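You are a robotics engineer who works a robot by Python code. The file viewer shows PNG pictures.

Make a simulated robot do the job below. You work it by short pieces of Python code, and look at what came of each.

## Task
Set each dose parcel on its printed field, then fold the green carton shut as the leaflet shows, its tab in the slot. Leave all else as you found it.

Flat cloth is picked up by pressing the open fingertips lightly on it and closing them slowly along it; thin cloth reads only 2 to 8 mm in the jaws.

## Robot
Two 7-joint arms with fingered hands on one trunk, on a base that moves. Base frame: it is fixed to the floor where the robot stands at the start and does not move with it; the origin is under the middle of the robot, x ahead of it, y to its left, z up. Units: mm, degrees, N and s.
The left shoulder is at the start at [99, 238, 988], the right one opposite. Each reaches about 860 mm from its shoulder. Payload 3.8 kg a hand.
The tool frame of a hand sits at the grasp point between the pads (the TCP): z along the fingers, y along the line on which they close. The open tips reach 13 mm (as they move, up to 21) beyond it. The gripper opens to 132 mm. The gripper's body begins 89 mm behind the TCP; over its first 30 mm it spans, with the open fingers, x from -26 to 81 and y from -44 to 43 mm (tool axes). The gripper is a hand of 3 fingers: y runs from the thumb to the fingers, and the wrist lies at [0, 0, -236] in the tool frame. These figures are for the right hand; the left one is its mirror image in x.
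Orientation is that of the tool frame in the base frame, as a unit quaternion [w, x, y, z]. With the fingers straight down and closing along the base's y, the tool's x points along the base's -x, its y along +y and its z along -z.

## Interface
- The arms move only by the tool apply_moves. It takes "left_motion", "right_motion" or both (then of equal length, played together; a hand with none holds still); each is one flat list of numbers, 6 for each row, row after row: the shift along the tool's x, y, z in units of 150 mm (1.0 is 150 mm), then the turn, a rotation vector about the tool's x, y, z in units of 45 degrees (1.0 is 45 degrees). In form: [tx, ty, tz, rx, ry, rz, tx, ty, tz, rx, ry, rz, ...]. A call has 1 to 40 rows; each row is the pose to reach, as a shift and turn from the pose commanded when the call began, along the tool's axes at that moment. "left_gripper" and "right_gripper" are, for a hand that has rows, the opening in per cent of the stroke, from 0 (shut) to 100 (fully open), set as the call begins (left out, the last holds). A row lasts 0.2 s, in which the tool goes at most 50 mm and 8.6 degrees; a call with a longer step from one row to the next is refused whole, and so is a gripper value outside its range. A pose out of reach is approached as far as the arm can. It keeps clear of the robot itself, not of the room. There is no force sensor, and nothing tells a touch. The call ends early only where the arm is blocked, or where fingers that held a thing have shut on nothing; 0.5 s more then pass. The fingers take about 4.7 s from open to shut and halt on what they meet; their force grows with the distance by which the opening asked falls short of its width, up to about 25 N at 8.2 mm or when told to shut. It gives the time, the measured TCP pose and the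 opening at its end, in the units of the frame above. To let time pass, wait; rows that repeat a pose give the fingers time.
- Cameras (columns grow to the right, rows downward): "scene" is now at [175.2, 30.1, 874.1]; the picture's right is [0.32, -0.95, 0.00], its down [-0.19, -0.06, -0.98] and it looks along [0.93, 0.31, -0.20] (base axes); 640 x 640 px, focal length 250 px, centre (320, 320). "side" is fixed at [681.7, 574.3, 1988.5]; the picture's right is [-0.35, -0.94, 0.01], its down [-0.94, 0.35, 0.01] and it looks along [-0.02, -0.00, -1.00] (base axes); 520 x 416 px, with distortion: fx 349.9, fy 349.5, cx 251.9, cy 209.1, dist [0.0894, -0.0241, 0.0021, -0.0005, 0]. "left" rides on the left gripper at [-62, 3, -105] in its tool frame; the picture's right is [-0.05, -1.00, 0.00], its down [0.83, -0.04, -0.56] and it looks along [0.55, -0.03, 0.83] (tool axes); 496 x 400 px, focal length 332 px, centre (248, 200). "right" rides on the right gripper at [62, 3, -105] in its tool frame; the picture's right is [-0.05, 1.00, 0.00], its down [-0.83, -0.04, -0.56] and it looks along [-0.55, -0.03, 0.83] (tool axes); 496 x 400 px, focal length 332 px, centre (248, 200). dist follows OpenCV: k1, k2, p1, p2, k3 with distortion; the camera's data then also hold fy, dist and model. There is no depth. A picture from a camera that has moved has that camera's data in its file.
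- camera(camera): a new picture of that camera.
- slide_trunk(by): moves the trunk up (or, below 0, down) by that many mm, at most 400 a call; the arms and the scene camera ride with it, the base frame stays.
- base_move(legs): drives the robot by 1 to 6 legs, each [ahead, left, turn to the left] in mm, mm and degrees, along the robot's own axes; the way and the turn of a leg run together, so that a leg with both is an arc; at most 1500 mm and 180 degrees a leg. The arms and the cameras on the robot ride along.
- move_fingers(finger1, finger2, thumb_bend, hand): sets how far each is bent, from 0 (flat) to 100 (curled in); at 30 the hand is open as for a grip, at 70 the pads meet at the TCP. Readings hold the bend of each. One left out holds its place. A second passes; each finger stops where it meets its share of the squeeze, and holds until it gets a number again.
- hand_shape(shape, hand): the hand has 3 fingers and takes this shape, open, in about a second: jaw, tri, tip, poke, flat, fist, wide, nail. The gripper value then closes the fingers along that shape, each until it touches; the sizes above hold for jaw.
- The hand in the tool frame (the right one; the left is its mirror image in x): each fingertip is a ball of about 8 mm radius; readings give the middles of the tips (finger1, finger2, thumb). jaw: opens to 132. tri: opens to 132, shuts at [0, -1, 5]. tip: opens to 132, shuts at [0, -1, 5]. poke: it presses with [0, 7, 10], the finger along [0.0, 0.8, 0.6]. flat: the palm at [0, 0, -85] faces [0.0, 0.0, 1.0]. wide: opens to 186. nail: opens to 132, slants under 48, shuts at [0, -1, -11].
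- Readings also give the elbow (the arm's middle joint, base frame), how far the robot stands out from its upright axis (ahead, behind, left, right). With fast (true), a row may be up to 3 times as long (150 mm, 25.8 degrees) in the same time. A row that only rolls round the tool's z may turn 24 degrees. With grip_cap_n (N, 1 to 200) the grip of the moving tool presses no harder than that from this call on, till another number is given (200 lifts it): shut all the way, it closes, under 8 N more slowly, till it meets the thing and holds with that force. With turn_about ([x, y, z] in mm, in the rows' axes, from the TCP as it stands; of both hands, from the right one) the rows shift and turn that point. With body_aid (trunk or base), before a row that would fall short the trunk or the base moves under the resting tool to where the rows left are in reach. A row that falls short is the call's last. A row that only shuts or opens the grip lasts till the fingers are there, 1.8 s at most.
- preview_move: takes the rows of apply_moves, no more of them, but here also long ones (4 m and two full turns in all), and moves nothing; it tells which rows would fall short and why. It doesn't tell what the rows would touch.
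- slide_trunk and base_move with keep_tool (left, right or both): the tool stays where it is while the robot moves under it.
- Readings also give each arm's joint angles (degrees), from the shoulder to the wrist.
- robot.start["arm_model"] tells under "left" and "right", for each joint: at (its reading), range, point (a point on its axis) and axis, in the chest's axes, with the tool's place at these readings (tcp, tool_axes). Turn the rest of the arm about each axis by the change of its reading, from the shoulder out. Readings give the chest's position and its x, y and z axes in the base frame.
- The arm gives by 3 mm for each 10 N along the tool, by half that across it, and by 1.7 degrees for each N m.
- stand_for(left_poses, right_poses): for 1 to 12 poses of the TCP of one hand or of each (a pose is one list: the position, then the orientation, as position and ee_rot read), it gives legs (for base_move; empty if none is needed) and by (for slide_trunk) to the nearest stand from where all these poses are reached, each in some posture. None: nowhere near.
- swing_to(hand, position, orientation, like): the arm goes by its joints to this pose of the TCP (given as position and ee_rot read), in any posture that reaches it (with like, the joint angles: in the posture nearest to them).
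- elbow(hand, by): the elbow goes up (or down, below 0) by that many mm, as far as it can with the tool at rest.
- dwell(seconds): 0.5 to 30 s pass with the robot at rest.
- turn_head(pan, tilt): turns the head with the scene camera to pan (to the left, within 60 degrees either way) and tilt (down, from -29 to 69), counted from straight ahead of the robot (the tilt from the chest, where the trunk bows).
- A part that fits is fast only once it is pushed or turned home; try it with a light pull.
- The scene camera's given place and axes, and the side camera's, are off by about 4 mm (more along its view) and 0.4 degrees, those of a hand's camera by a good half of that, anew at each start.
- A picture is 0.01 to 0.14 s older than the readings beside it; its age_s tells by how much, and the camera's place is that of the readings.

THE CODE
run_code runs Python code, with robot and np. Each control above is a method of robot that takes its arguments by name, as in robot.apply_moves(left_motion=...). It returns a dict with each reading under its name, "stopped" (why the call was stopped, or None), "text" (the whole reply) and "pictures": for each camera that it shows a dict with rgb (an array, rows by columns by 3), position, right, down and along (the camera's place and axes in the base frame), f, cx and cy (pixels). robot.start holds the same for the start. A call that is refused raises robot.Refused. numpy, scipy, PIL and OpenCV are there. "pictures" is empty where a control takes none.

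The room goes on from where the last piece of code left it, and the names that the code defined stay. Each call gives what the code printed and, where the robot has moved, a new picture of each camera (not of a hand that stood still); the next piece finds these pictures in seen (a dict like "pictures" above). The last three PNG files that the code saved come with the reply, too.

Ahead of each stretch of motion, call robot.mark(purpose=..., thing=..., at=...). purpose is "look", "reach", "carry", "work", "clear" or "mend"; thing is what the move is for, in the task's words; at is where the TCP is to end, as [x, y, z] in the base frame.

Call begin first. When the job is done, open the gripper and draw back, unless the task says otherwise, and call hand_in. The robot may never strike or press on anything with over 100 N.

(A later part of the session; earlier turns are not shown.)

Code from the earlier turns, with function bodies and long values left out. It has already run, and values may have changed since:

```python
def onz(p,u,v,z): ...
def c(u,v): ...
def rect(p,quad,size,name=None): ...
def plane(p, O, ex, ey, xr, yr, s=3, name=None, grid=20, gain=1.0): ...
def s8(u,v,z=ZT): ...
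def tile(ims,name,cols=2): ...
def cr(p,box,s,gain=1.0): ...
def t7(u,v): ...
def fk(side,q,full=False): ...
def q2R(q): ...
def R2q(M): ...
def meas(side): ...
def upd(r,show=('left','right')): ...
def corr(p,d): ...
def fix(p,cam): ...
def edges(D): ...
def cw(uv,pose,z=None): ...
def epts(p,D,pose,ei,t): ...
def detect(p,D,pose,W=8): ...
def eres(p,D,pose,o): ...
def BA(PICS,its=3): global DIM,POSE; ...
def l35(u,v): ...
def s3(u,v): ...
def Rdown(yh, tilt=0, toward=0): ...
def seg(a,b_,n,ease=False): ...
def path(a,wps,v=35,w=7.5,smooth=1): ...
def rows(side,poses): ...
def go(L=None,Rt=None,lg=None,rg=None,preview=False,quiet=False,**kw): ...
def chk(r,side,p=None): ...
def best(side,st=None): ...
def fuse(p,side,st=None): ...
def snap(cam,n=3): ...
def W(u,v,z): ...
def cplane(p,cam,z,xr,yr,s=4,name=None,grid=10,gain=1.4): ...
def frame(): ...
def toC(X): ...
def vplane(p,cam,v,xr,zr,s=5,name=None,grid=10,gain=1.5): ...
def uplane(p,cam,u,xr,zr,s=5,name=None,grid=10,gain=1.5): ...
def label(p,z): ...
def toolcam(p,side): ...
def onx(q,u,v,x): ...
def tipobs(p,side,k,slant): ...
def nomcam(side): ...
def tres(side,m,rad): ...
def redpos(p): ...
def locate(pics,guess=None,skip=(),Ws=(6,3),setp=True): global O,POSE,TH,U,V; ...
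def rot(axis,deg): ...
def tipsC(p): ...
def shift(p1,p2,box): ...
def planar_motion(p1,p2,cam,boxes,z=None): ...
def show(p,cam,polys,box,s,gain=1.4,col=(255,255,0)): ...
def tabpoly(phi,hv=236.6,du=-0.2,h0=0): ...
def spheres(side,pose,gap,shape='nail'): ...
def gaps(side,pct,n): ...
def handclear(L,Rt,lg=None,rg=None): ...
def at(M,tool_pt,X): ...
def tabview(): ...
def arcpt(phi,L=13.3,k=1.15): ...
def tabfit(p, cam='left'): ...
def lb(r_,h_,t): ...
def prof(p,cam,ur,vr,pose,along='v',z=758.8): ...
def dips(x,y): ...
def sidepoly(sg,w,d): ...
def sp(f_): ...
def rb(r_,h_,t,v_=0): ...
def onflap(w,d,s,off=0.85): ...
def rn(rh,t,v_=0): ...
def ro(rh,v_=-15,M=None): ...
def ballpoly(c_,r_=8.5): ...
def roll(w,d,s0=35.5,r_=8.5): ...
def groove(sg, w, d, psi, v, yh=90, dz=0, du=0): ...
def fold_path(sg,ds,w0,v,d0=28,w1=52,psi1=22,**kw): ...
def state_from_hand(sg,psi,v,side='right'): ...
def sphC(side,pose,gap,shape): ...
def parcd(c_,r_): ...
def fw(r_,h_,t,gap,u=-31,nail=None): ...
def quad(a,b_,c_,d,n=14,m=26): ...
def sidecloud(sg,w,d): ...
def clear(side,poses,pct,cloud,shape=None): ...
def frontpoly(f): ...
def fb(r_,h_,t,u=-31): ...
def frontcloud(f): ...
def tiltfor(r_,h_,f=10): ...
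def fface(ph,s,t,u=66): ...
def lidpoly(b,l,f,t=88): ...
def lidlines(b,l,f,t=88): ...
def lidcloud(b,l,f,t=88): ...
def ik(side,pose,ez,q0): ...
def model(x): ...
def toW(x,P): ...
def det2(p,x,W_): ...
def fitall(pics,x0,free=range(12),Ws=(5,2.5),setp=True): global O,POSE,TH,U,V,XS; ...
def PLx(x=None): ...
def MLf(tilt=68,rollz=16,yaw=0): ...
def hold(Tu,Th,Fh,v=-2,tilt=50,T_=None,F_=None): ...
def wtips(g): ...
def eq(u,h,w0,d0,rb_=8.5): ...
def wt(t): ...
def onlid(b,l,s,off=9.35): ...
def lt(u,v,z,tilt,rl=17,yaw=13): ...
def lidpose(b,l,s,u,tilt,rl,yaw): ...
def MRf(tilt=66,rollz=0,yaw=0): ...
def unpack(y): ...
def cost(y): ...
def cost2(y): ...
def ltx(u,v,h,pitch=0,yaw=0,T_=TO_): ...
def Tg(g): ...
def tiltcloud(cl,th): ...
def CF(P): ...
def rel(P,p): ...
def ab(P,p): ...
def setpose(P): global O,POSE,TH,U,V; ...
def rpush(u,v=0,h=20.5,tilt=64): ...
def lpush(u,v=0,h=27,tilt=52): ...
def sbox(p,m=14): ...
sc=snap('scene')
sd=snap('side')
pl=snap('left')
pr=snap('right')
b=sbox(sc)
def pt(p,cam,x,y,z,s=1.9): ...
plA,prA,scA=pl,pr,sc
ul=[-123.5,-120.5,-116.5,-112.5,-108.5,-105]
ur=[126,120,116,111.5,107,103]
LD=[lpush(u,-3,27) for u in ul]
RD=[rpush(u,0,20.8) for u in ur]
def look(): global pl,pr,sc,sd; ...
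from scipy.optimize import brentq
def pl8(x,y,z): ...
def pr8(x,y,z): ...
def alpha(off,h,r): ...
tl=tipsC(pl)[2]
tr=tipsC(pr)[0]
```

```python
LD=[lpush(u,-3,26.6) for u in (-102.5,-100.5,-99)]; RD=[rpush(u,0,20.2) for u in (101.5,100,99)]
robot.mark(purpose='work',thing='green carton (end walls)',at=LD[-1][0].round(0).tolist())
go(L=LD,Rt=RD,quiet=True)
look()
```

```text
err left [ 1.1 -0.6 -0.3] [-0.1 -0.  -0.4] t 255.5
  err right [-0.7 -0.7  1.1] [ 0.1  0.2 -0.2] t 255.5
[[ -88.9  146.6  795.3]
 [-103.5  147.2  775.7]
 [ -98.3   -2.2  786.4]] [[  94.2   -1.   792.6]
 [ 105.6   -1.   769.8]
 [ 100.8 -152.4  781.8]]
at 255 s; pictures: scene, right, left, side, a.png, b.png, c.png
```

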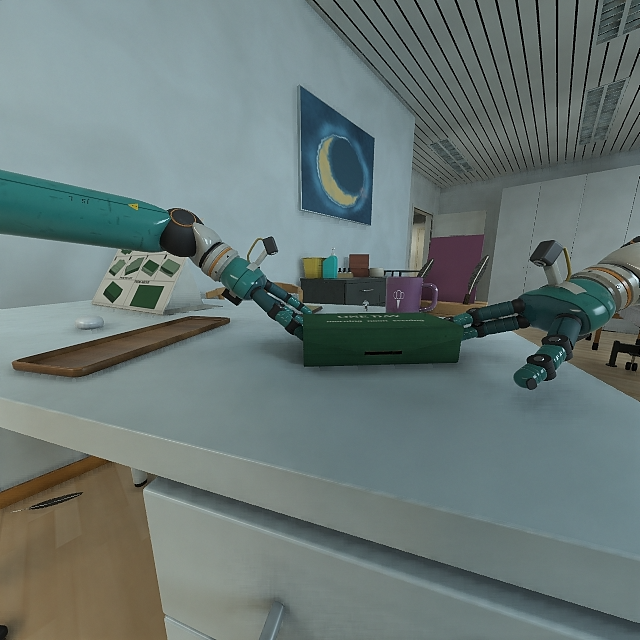

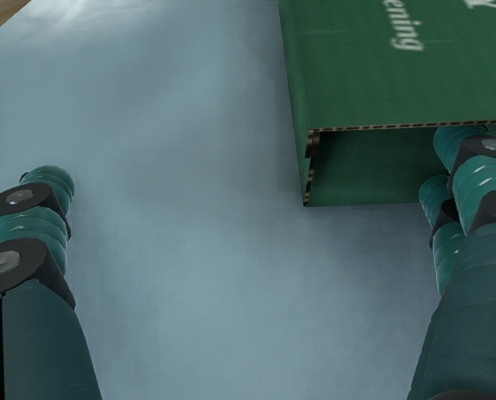

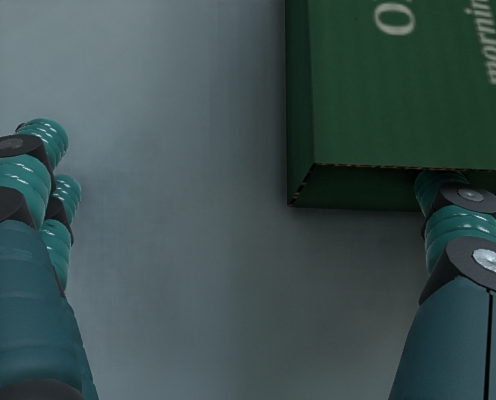

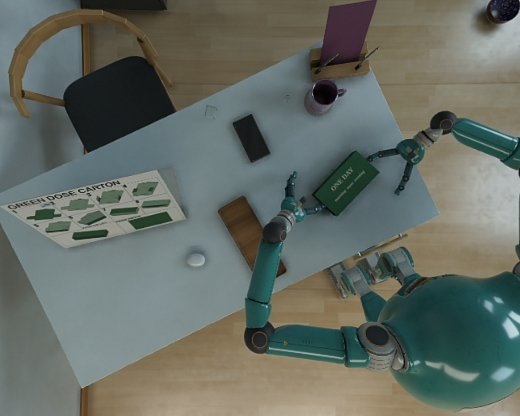

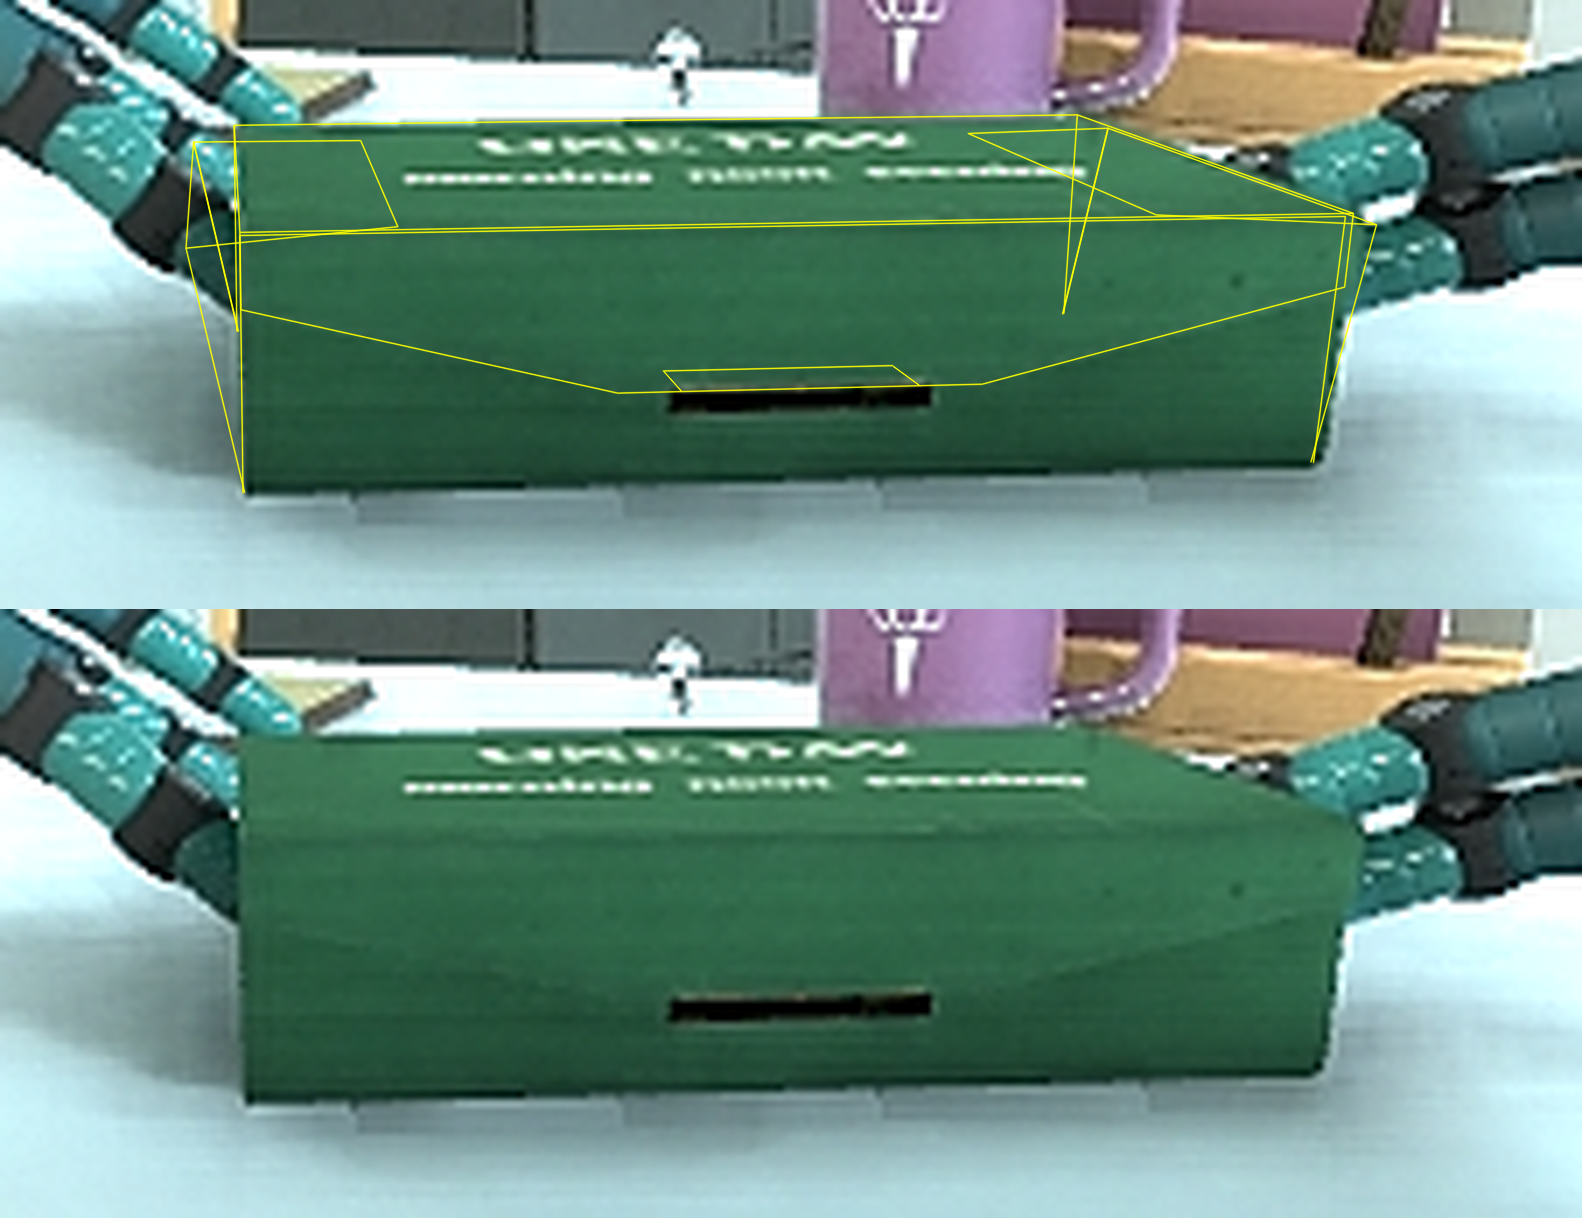

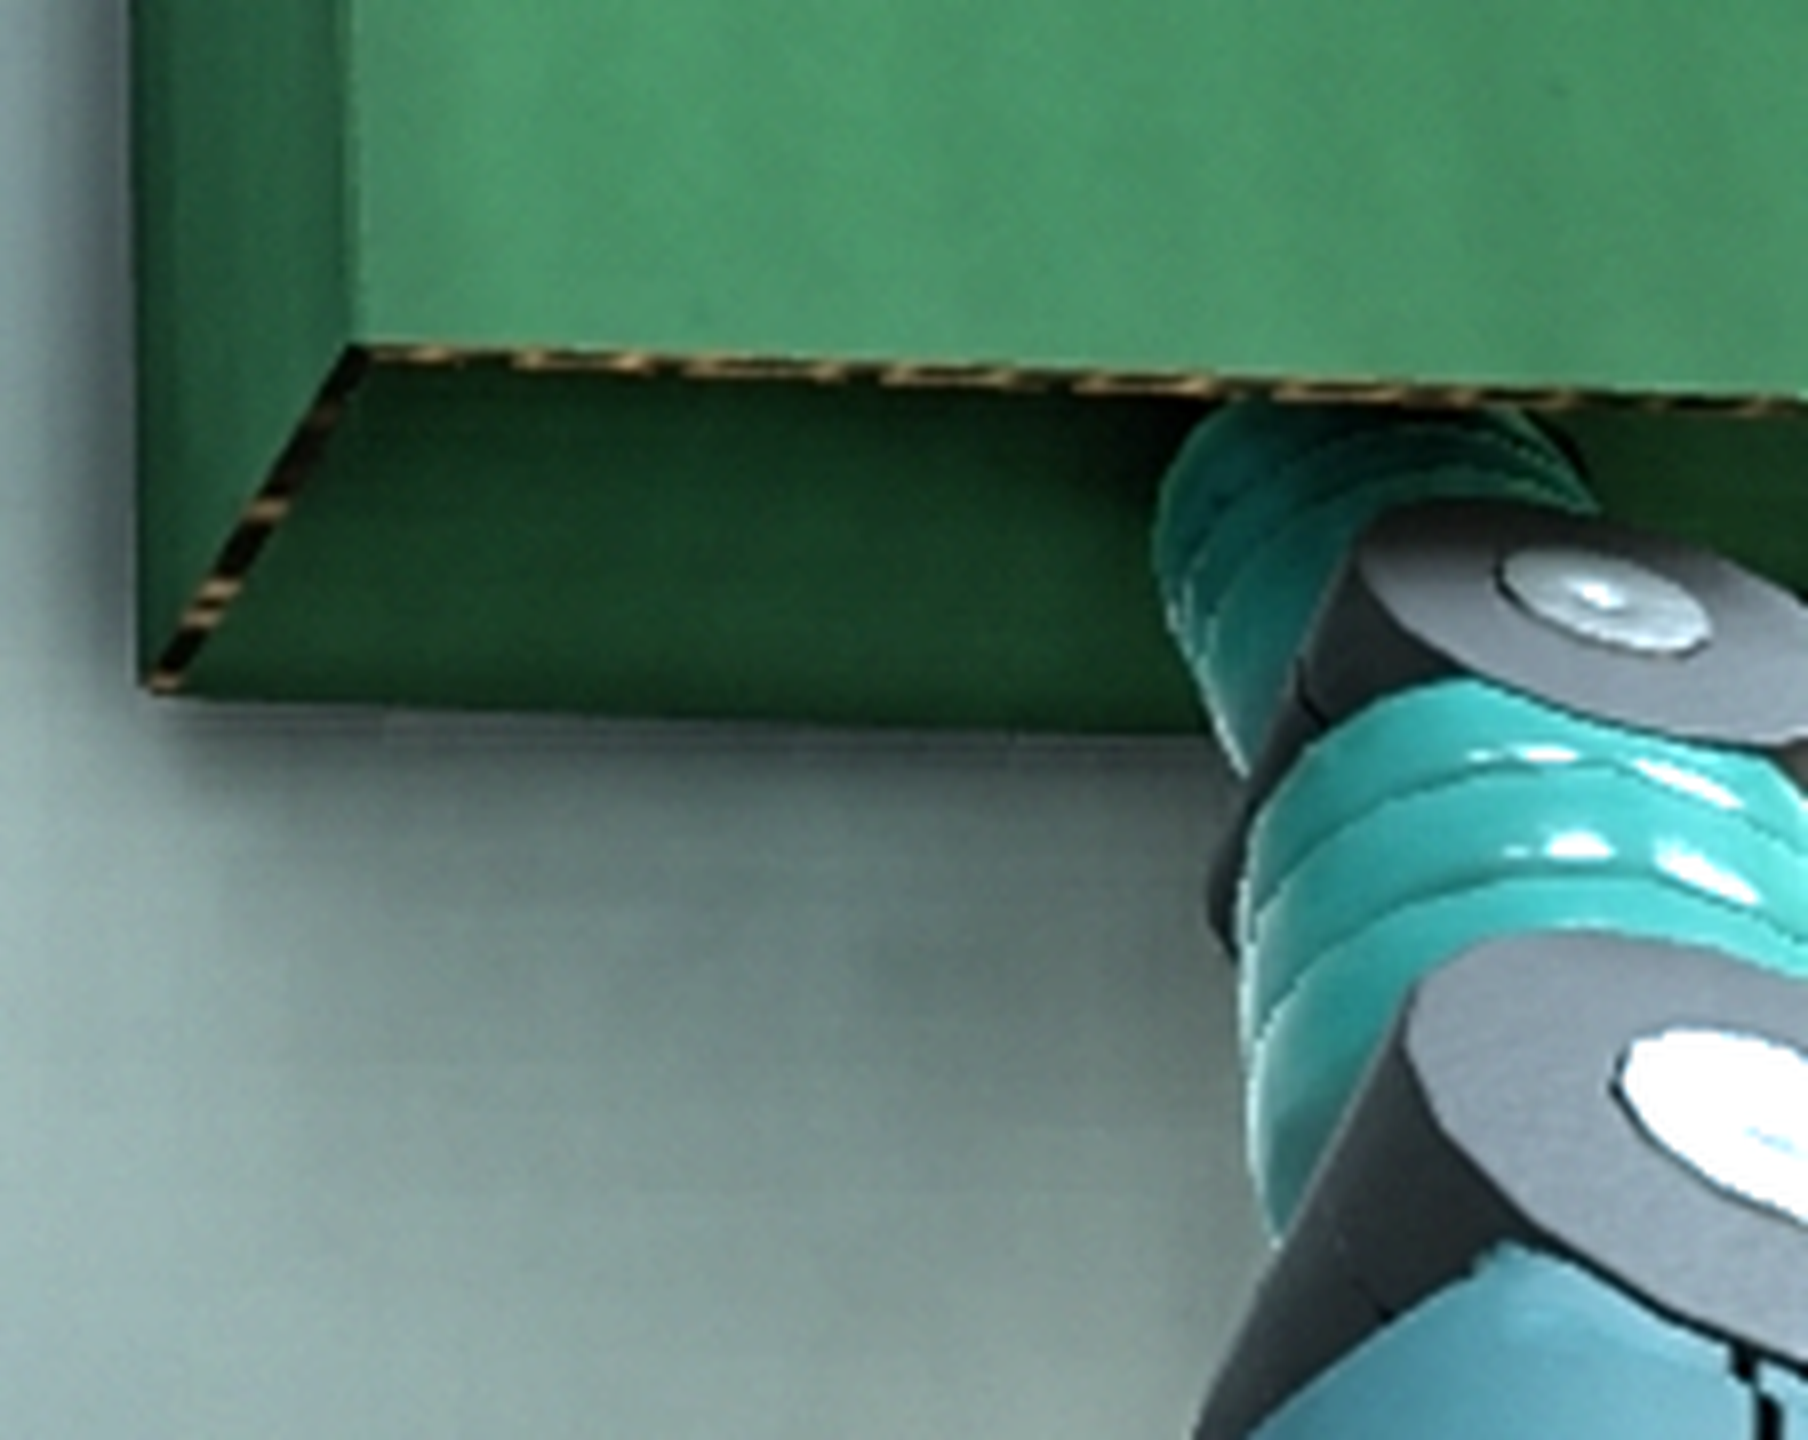

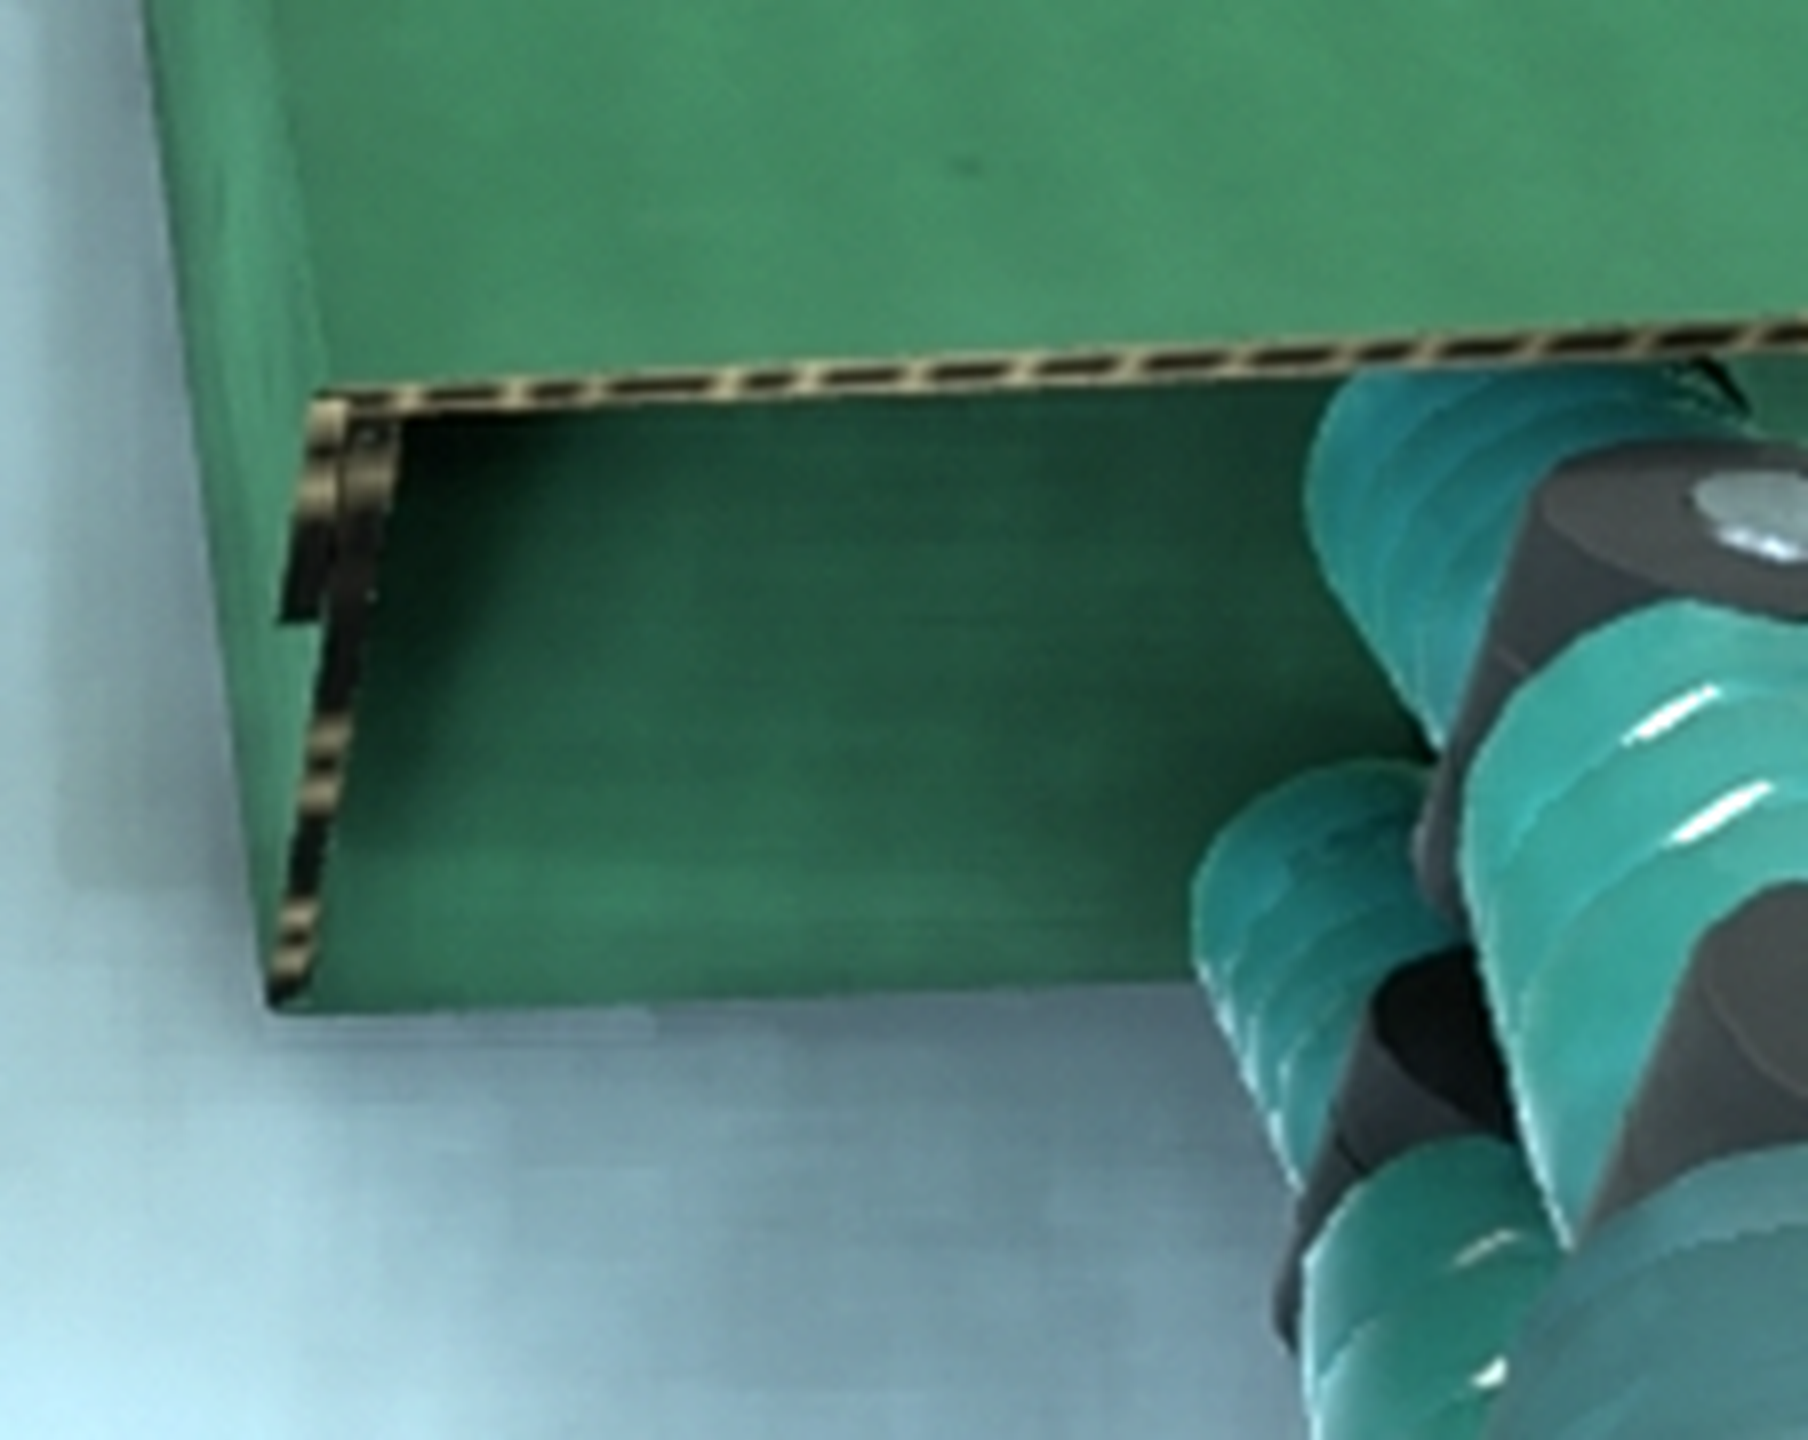

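```python
tl=tipsC(pl)[2]; tr=tipsC(pr)[0]
print(alpha(tl[0]-pl8(1150,737,759.2)[0],tl[2]-759.4,8.3),alpha(pr8(1180,983,759.2)[0]-tr[0],tr[2]-759.4,7.7))
LD=[lpush(u,-3,h) for u,h in ((-101,26.6),(-104.5,27),(-108.5,27),(-113,27),(-119,28),(-127,30))]
RD=[rpush(u,0,h) for u,h in ((101.5,20.2),(105.5,20.6),(110.5,20.8),(116,21),(123,22),(133,24))]
robot.mark(purpose='clear',thing='green carton',at=LD[-1][0].round(0).tolist())
go(L=LD,Rt=RD,quiet=True)
sc=snap('scene'); sd=snap('side'); pl=snap('left'); pr=snap('right')
tile([cr(scA,tuple(b),7,2.0),cr(sc,tuple(b),7,2.0)],'a.png',cols=1)
tile([cr(pl,(270,60,496,200),8,2.5)],'b.png',cols=1); tile([cr(pr,(270,40,496,180),8,1.8)],'c.png',cols=1)
```

```text
25.161638289593707 26.903150418384378
  err left [ 1.6 -0.8 -2.4] [-0.1 -0.1 -0.3] t 257.1
  err right [-0.8 -1.2 -0.2] [ 0.   0.  -0.2] t 257.1
at 257 s; pictures: scene, right, left, side, a.png, b.png, c.png
```

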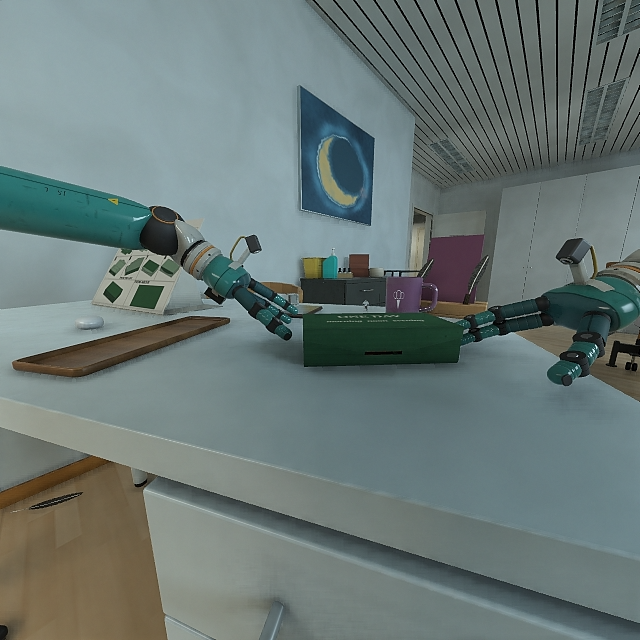

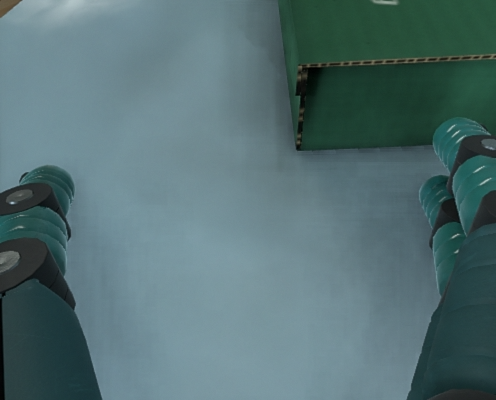

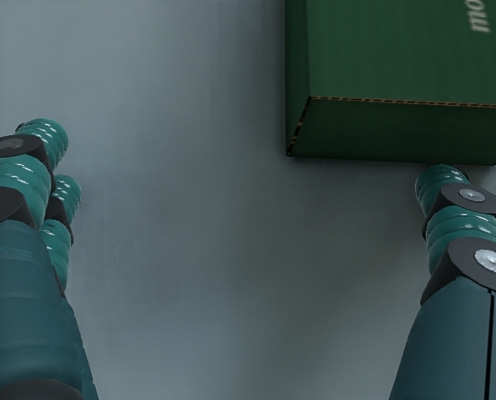

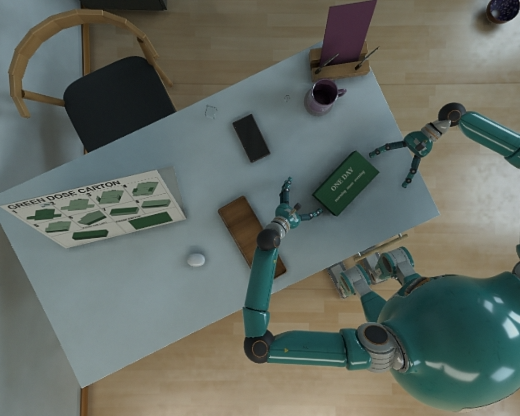

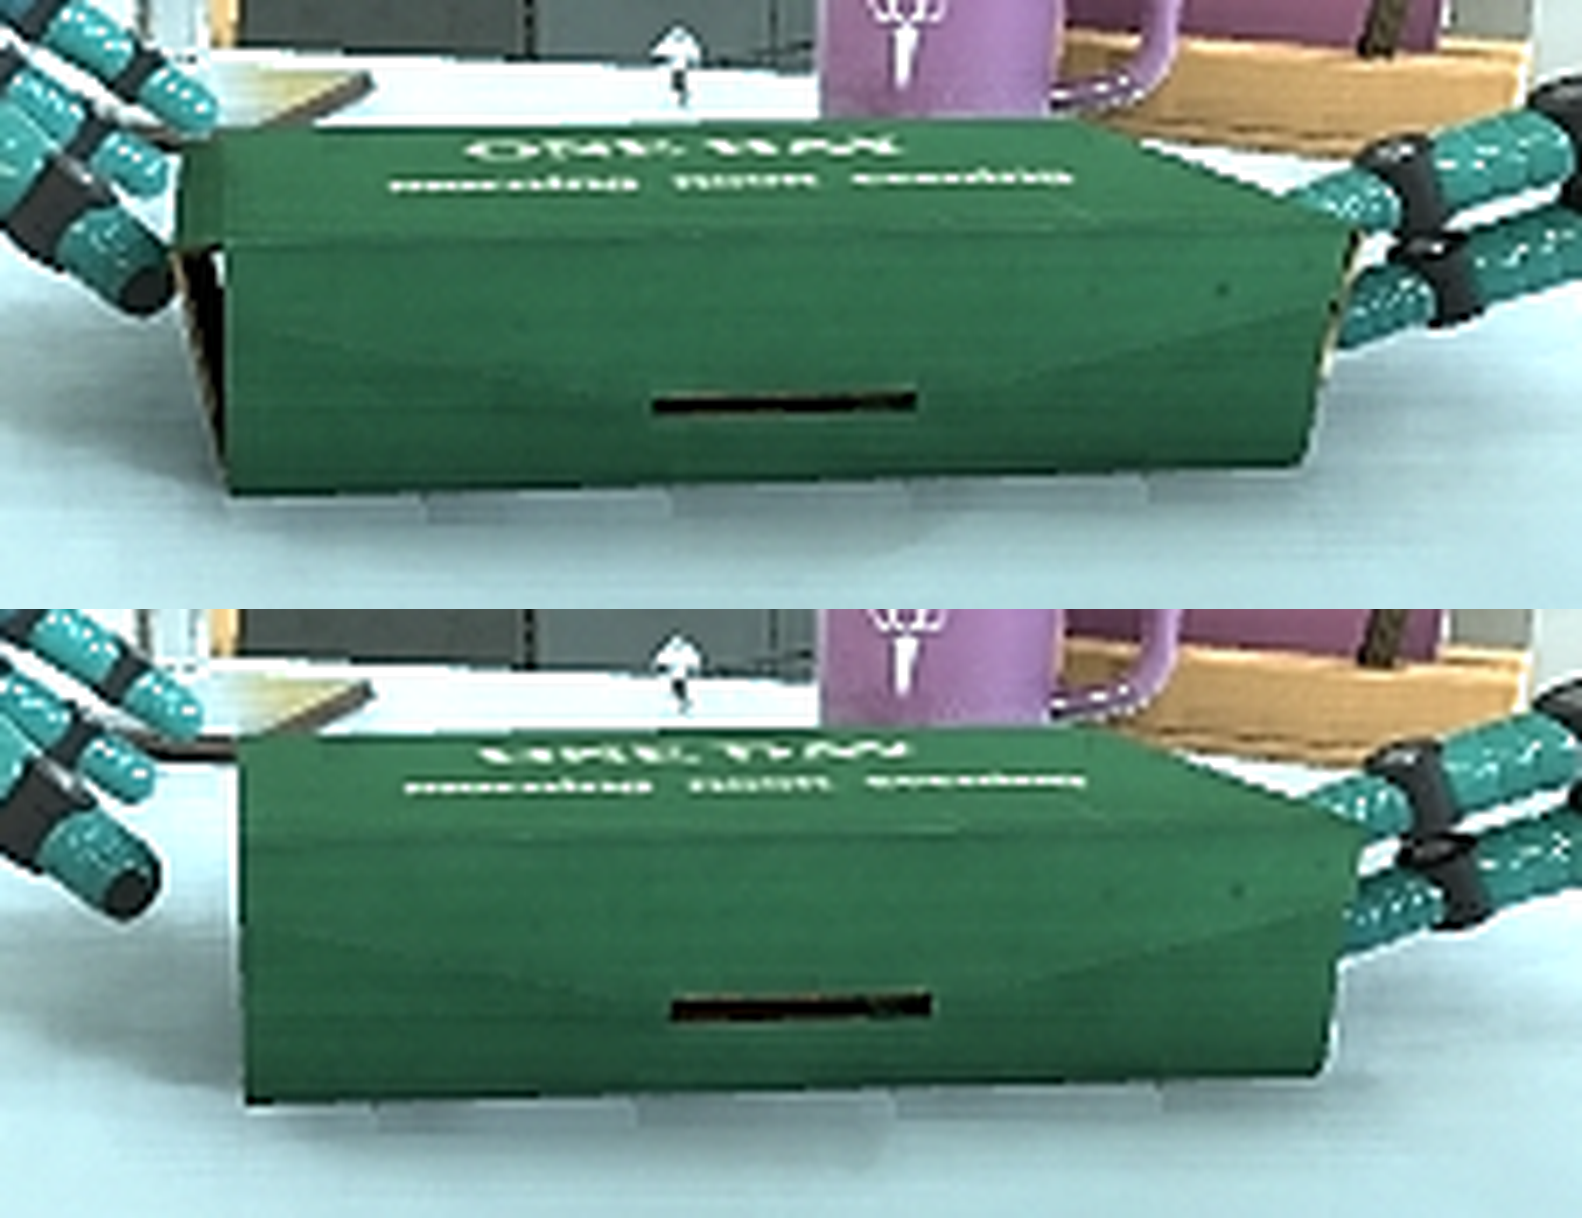

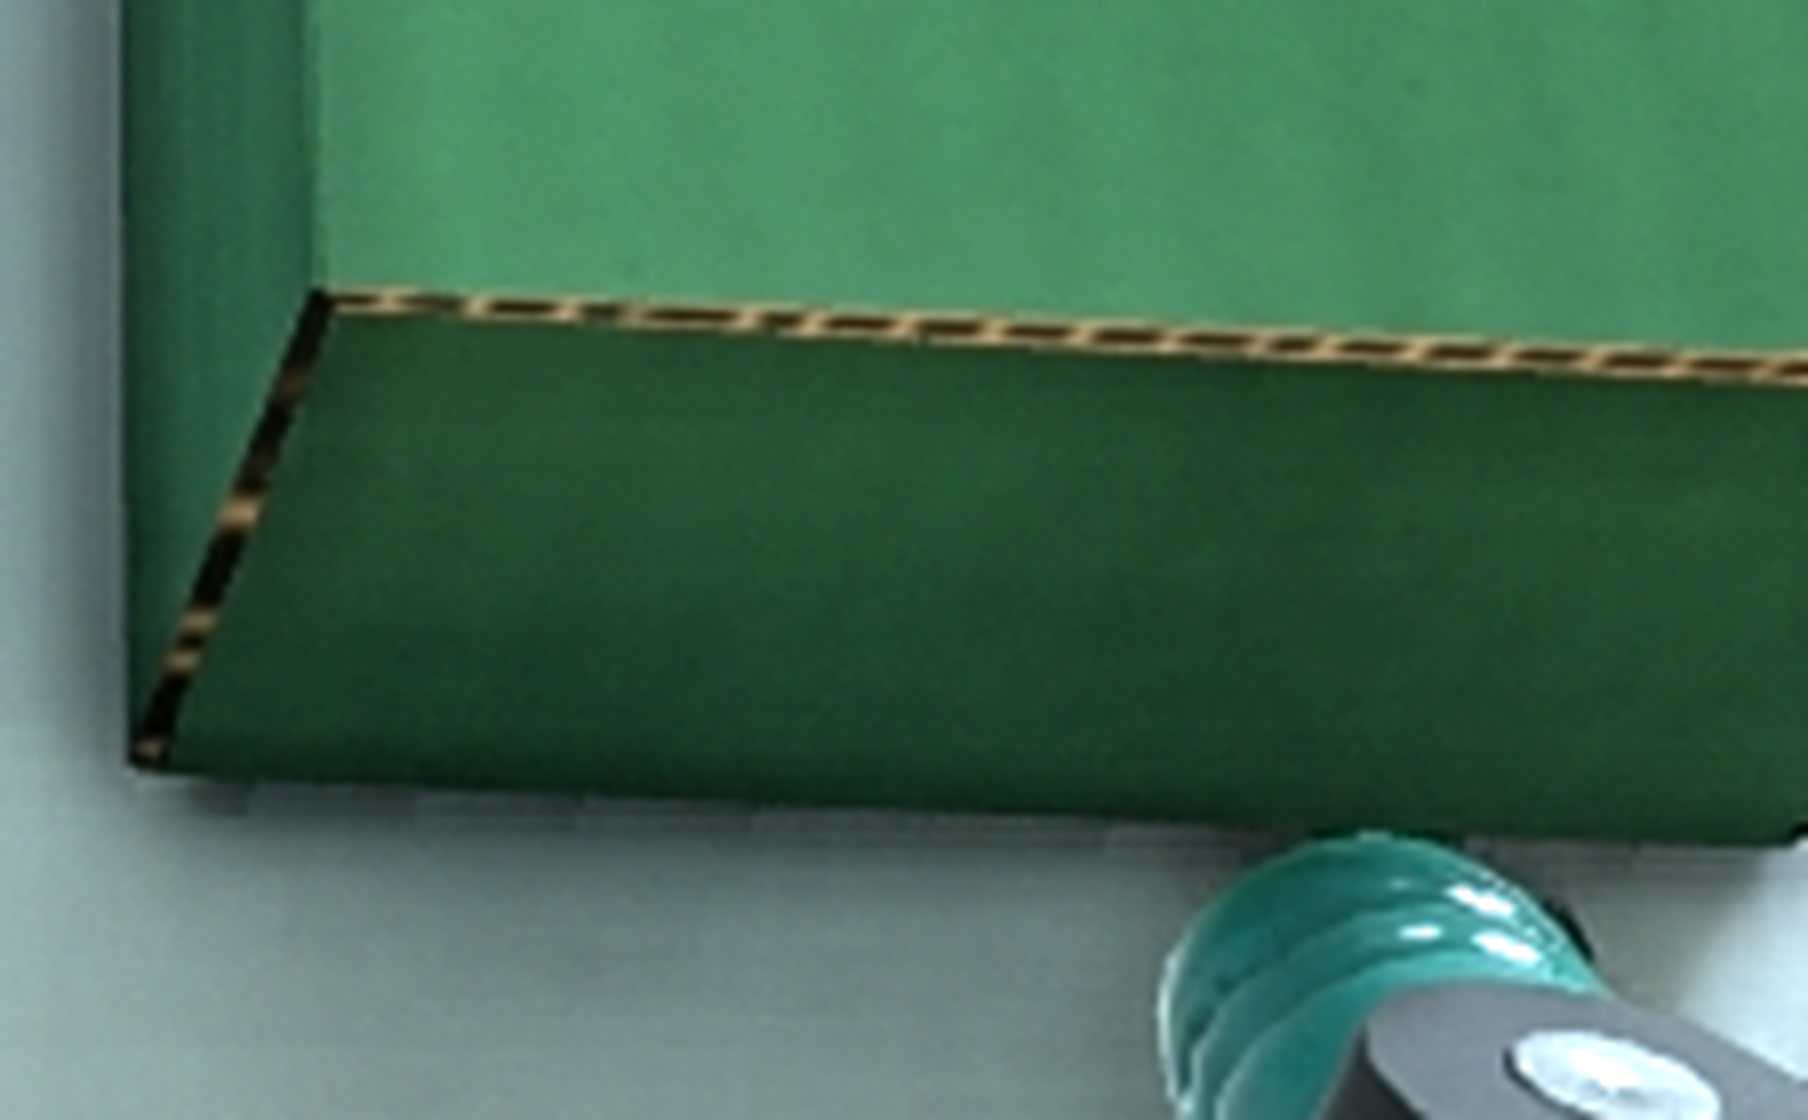

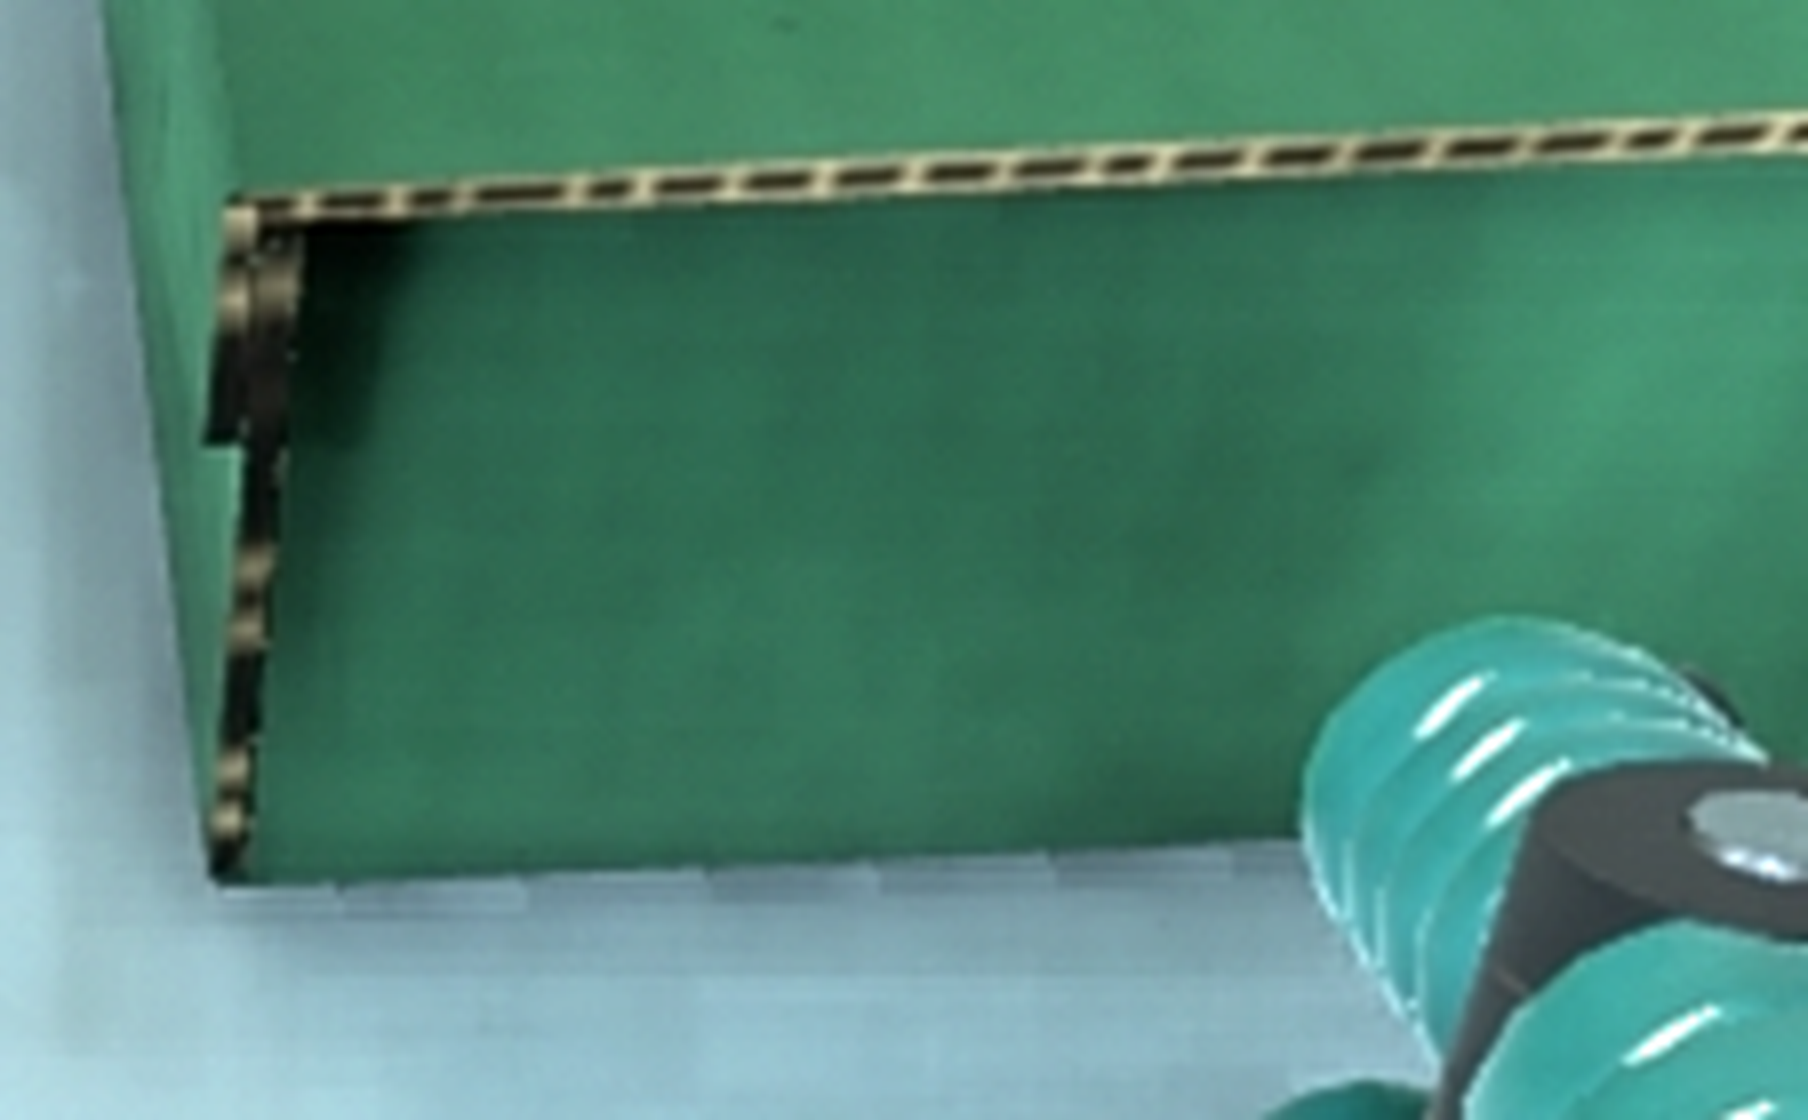

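```python
plB,prB,scB=pl,pr,sc
upd(robot.dwell(seconds=3),show=())
sc=snap('scene'); sd=snap('side'); pl=snap('left'); pr=snap('right')
for nm,(a_,b_) in dict(A=(plA,prA),B=(plB,prB),now=(pl,pr)).items():
    print(nm,a_['rgb'][140:150,320:380].mean((0,1)).round(1),a_['rgb'][30:80,340:440].mean((0,1)).round(1),b_['rgb'][100:130,340:400].mean((0,1)).round(1),b_['rgb'][15:45,330:470].mean((0,1)).round(1))
tile([cr(scB,tuple(b),7,2.0),cr(sc,tuple(b),7,2.0)],'a.png',cols=1)
tile([cr(pl,(270,60,496,200),8,2.5)],'b.png',cols=1); tile([cr(pr,(270,40,496,180),8,1.8)],'c.png',cols=1)
```

```text
A [17.5 34.4 23.4] [30.7 61.4 43.2] [25.4 57.3 43.7] [40.5 81.9 59.9]
B [10.  25.5 16. ] [28.8 58.2 40.9] [27.7 61.5 47.4] [37.7 77.  56.1]
now [ 9.9 25.4 15.9] [28.7 58.  40.7] [27.4 61.2 47.2] [37.5 76.7 55.8]
at 260 s; pictures: scene, side, a.png, b.png, c.png
```

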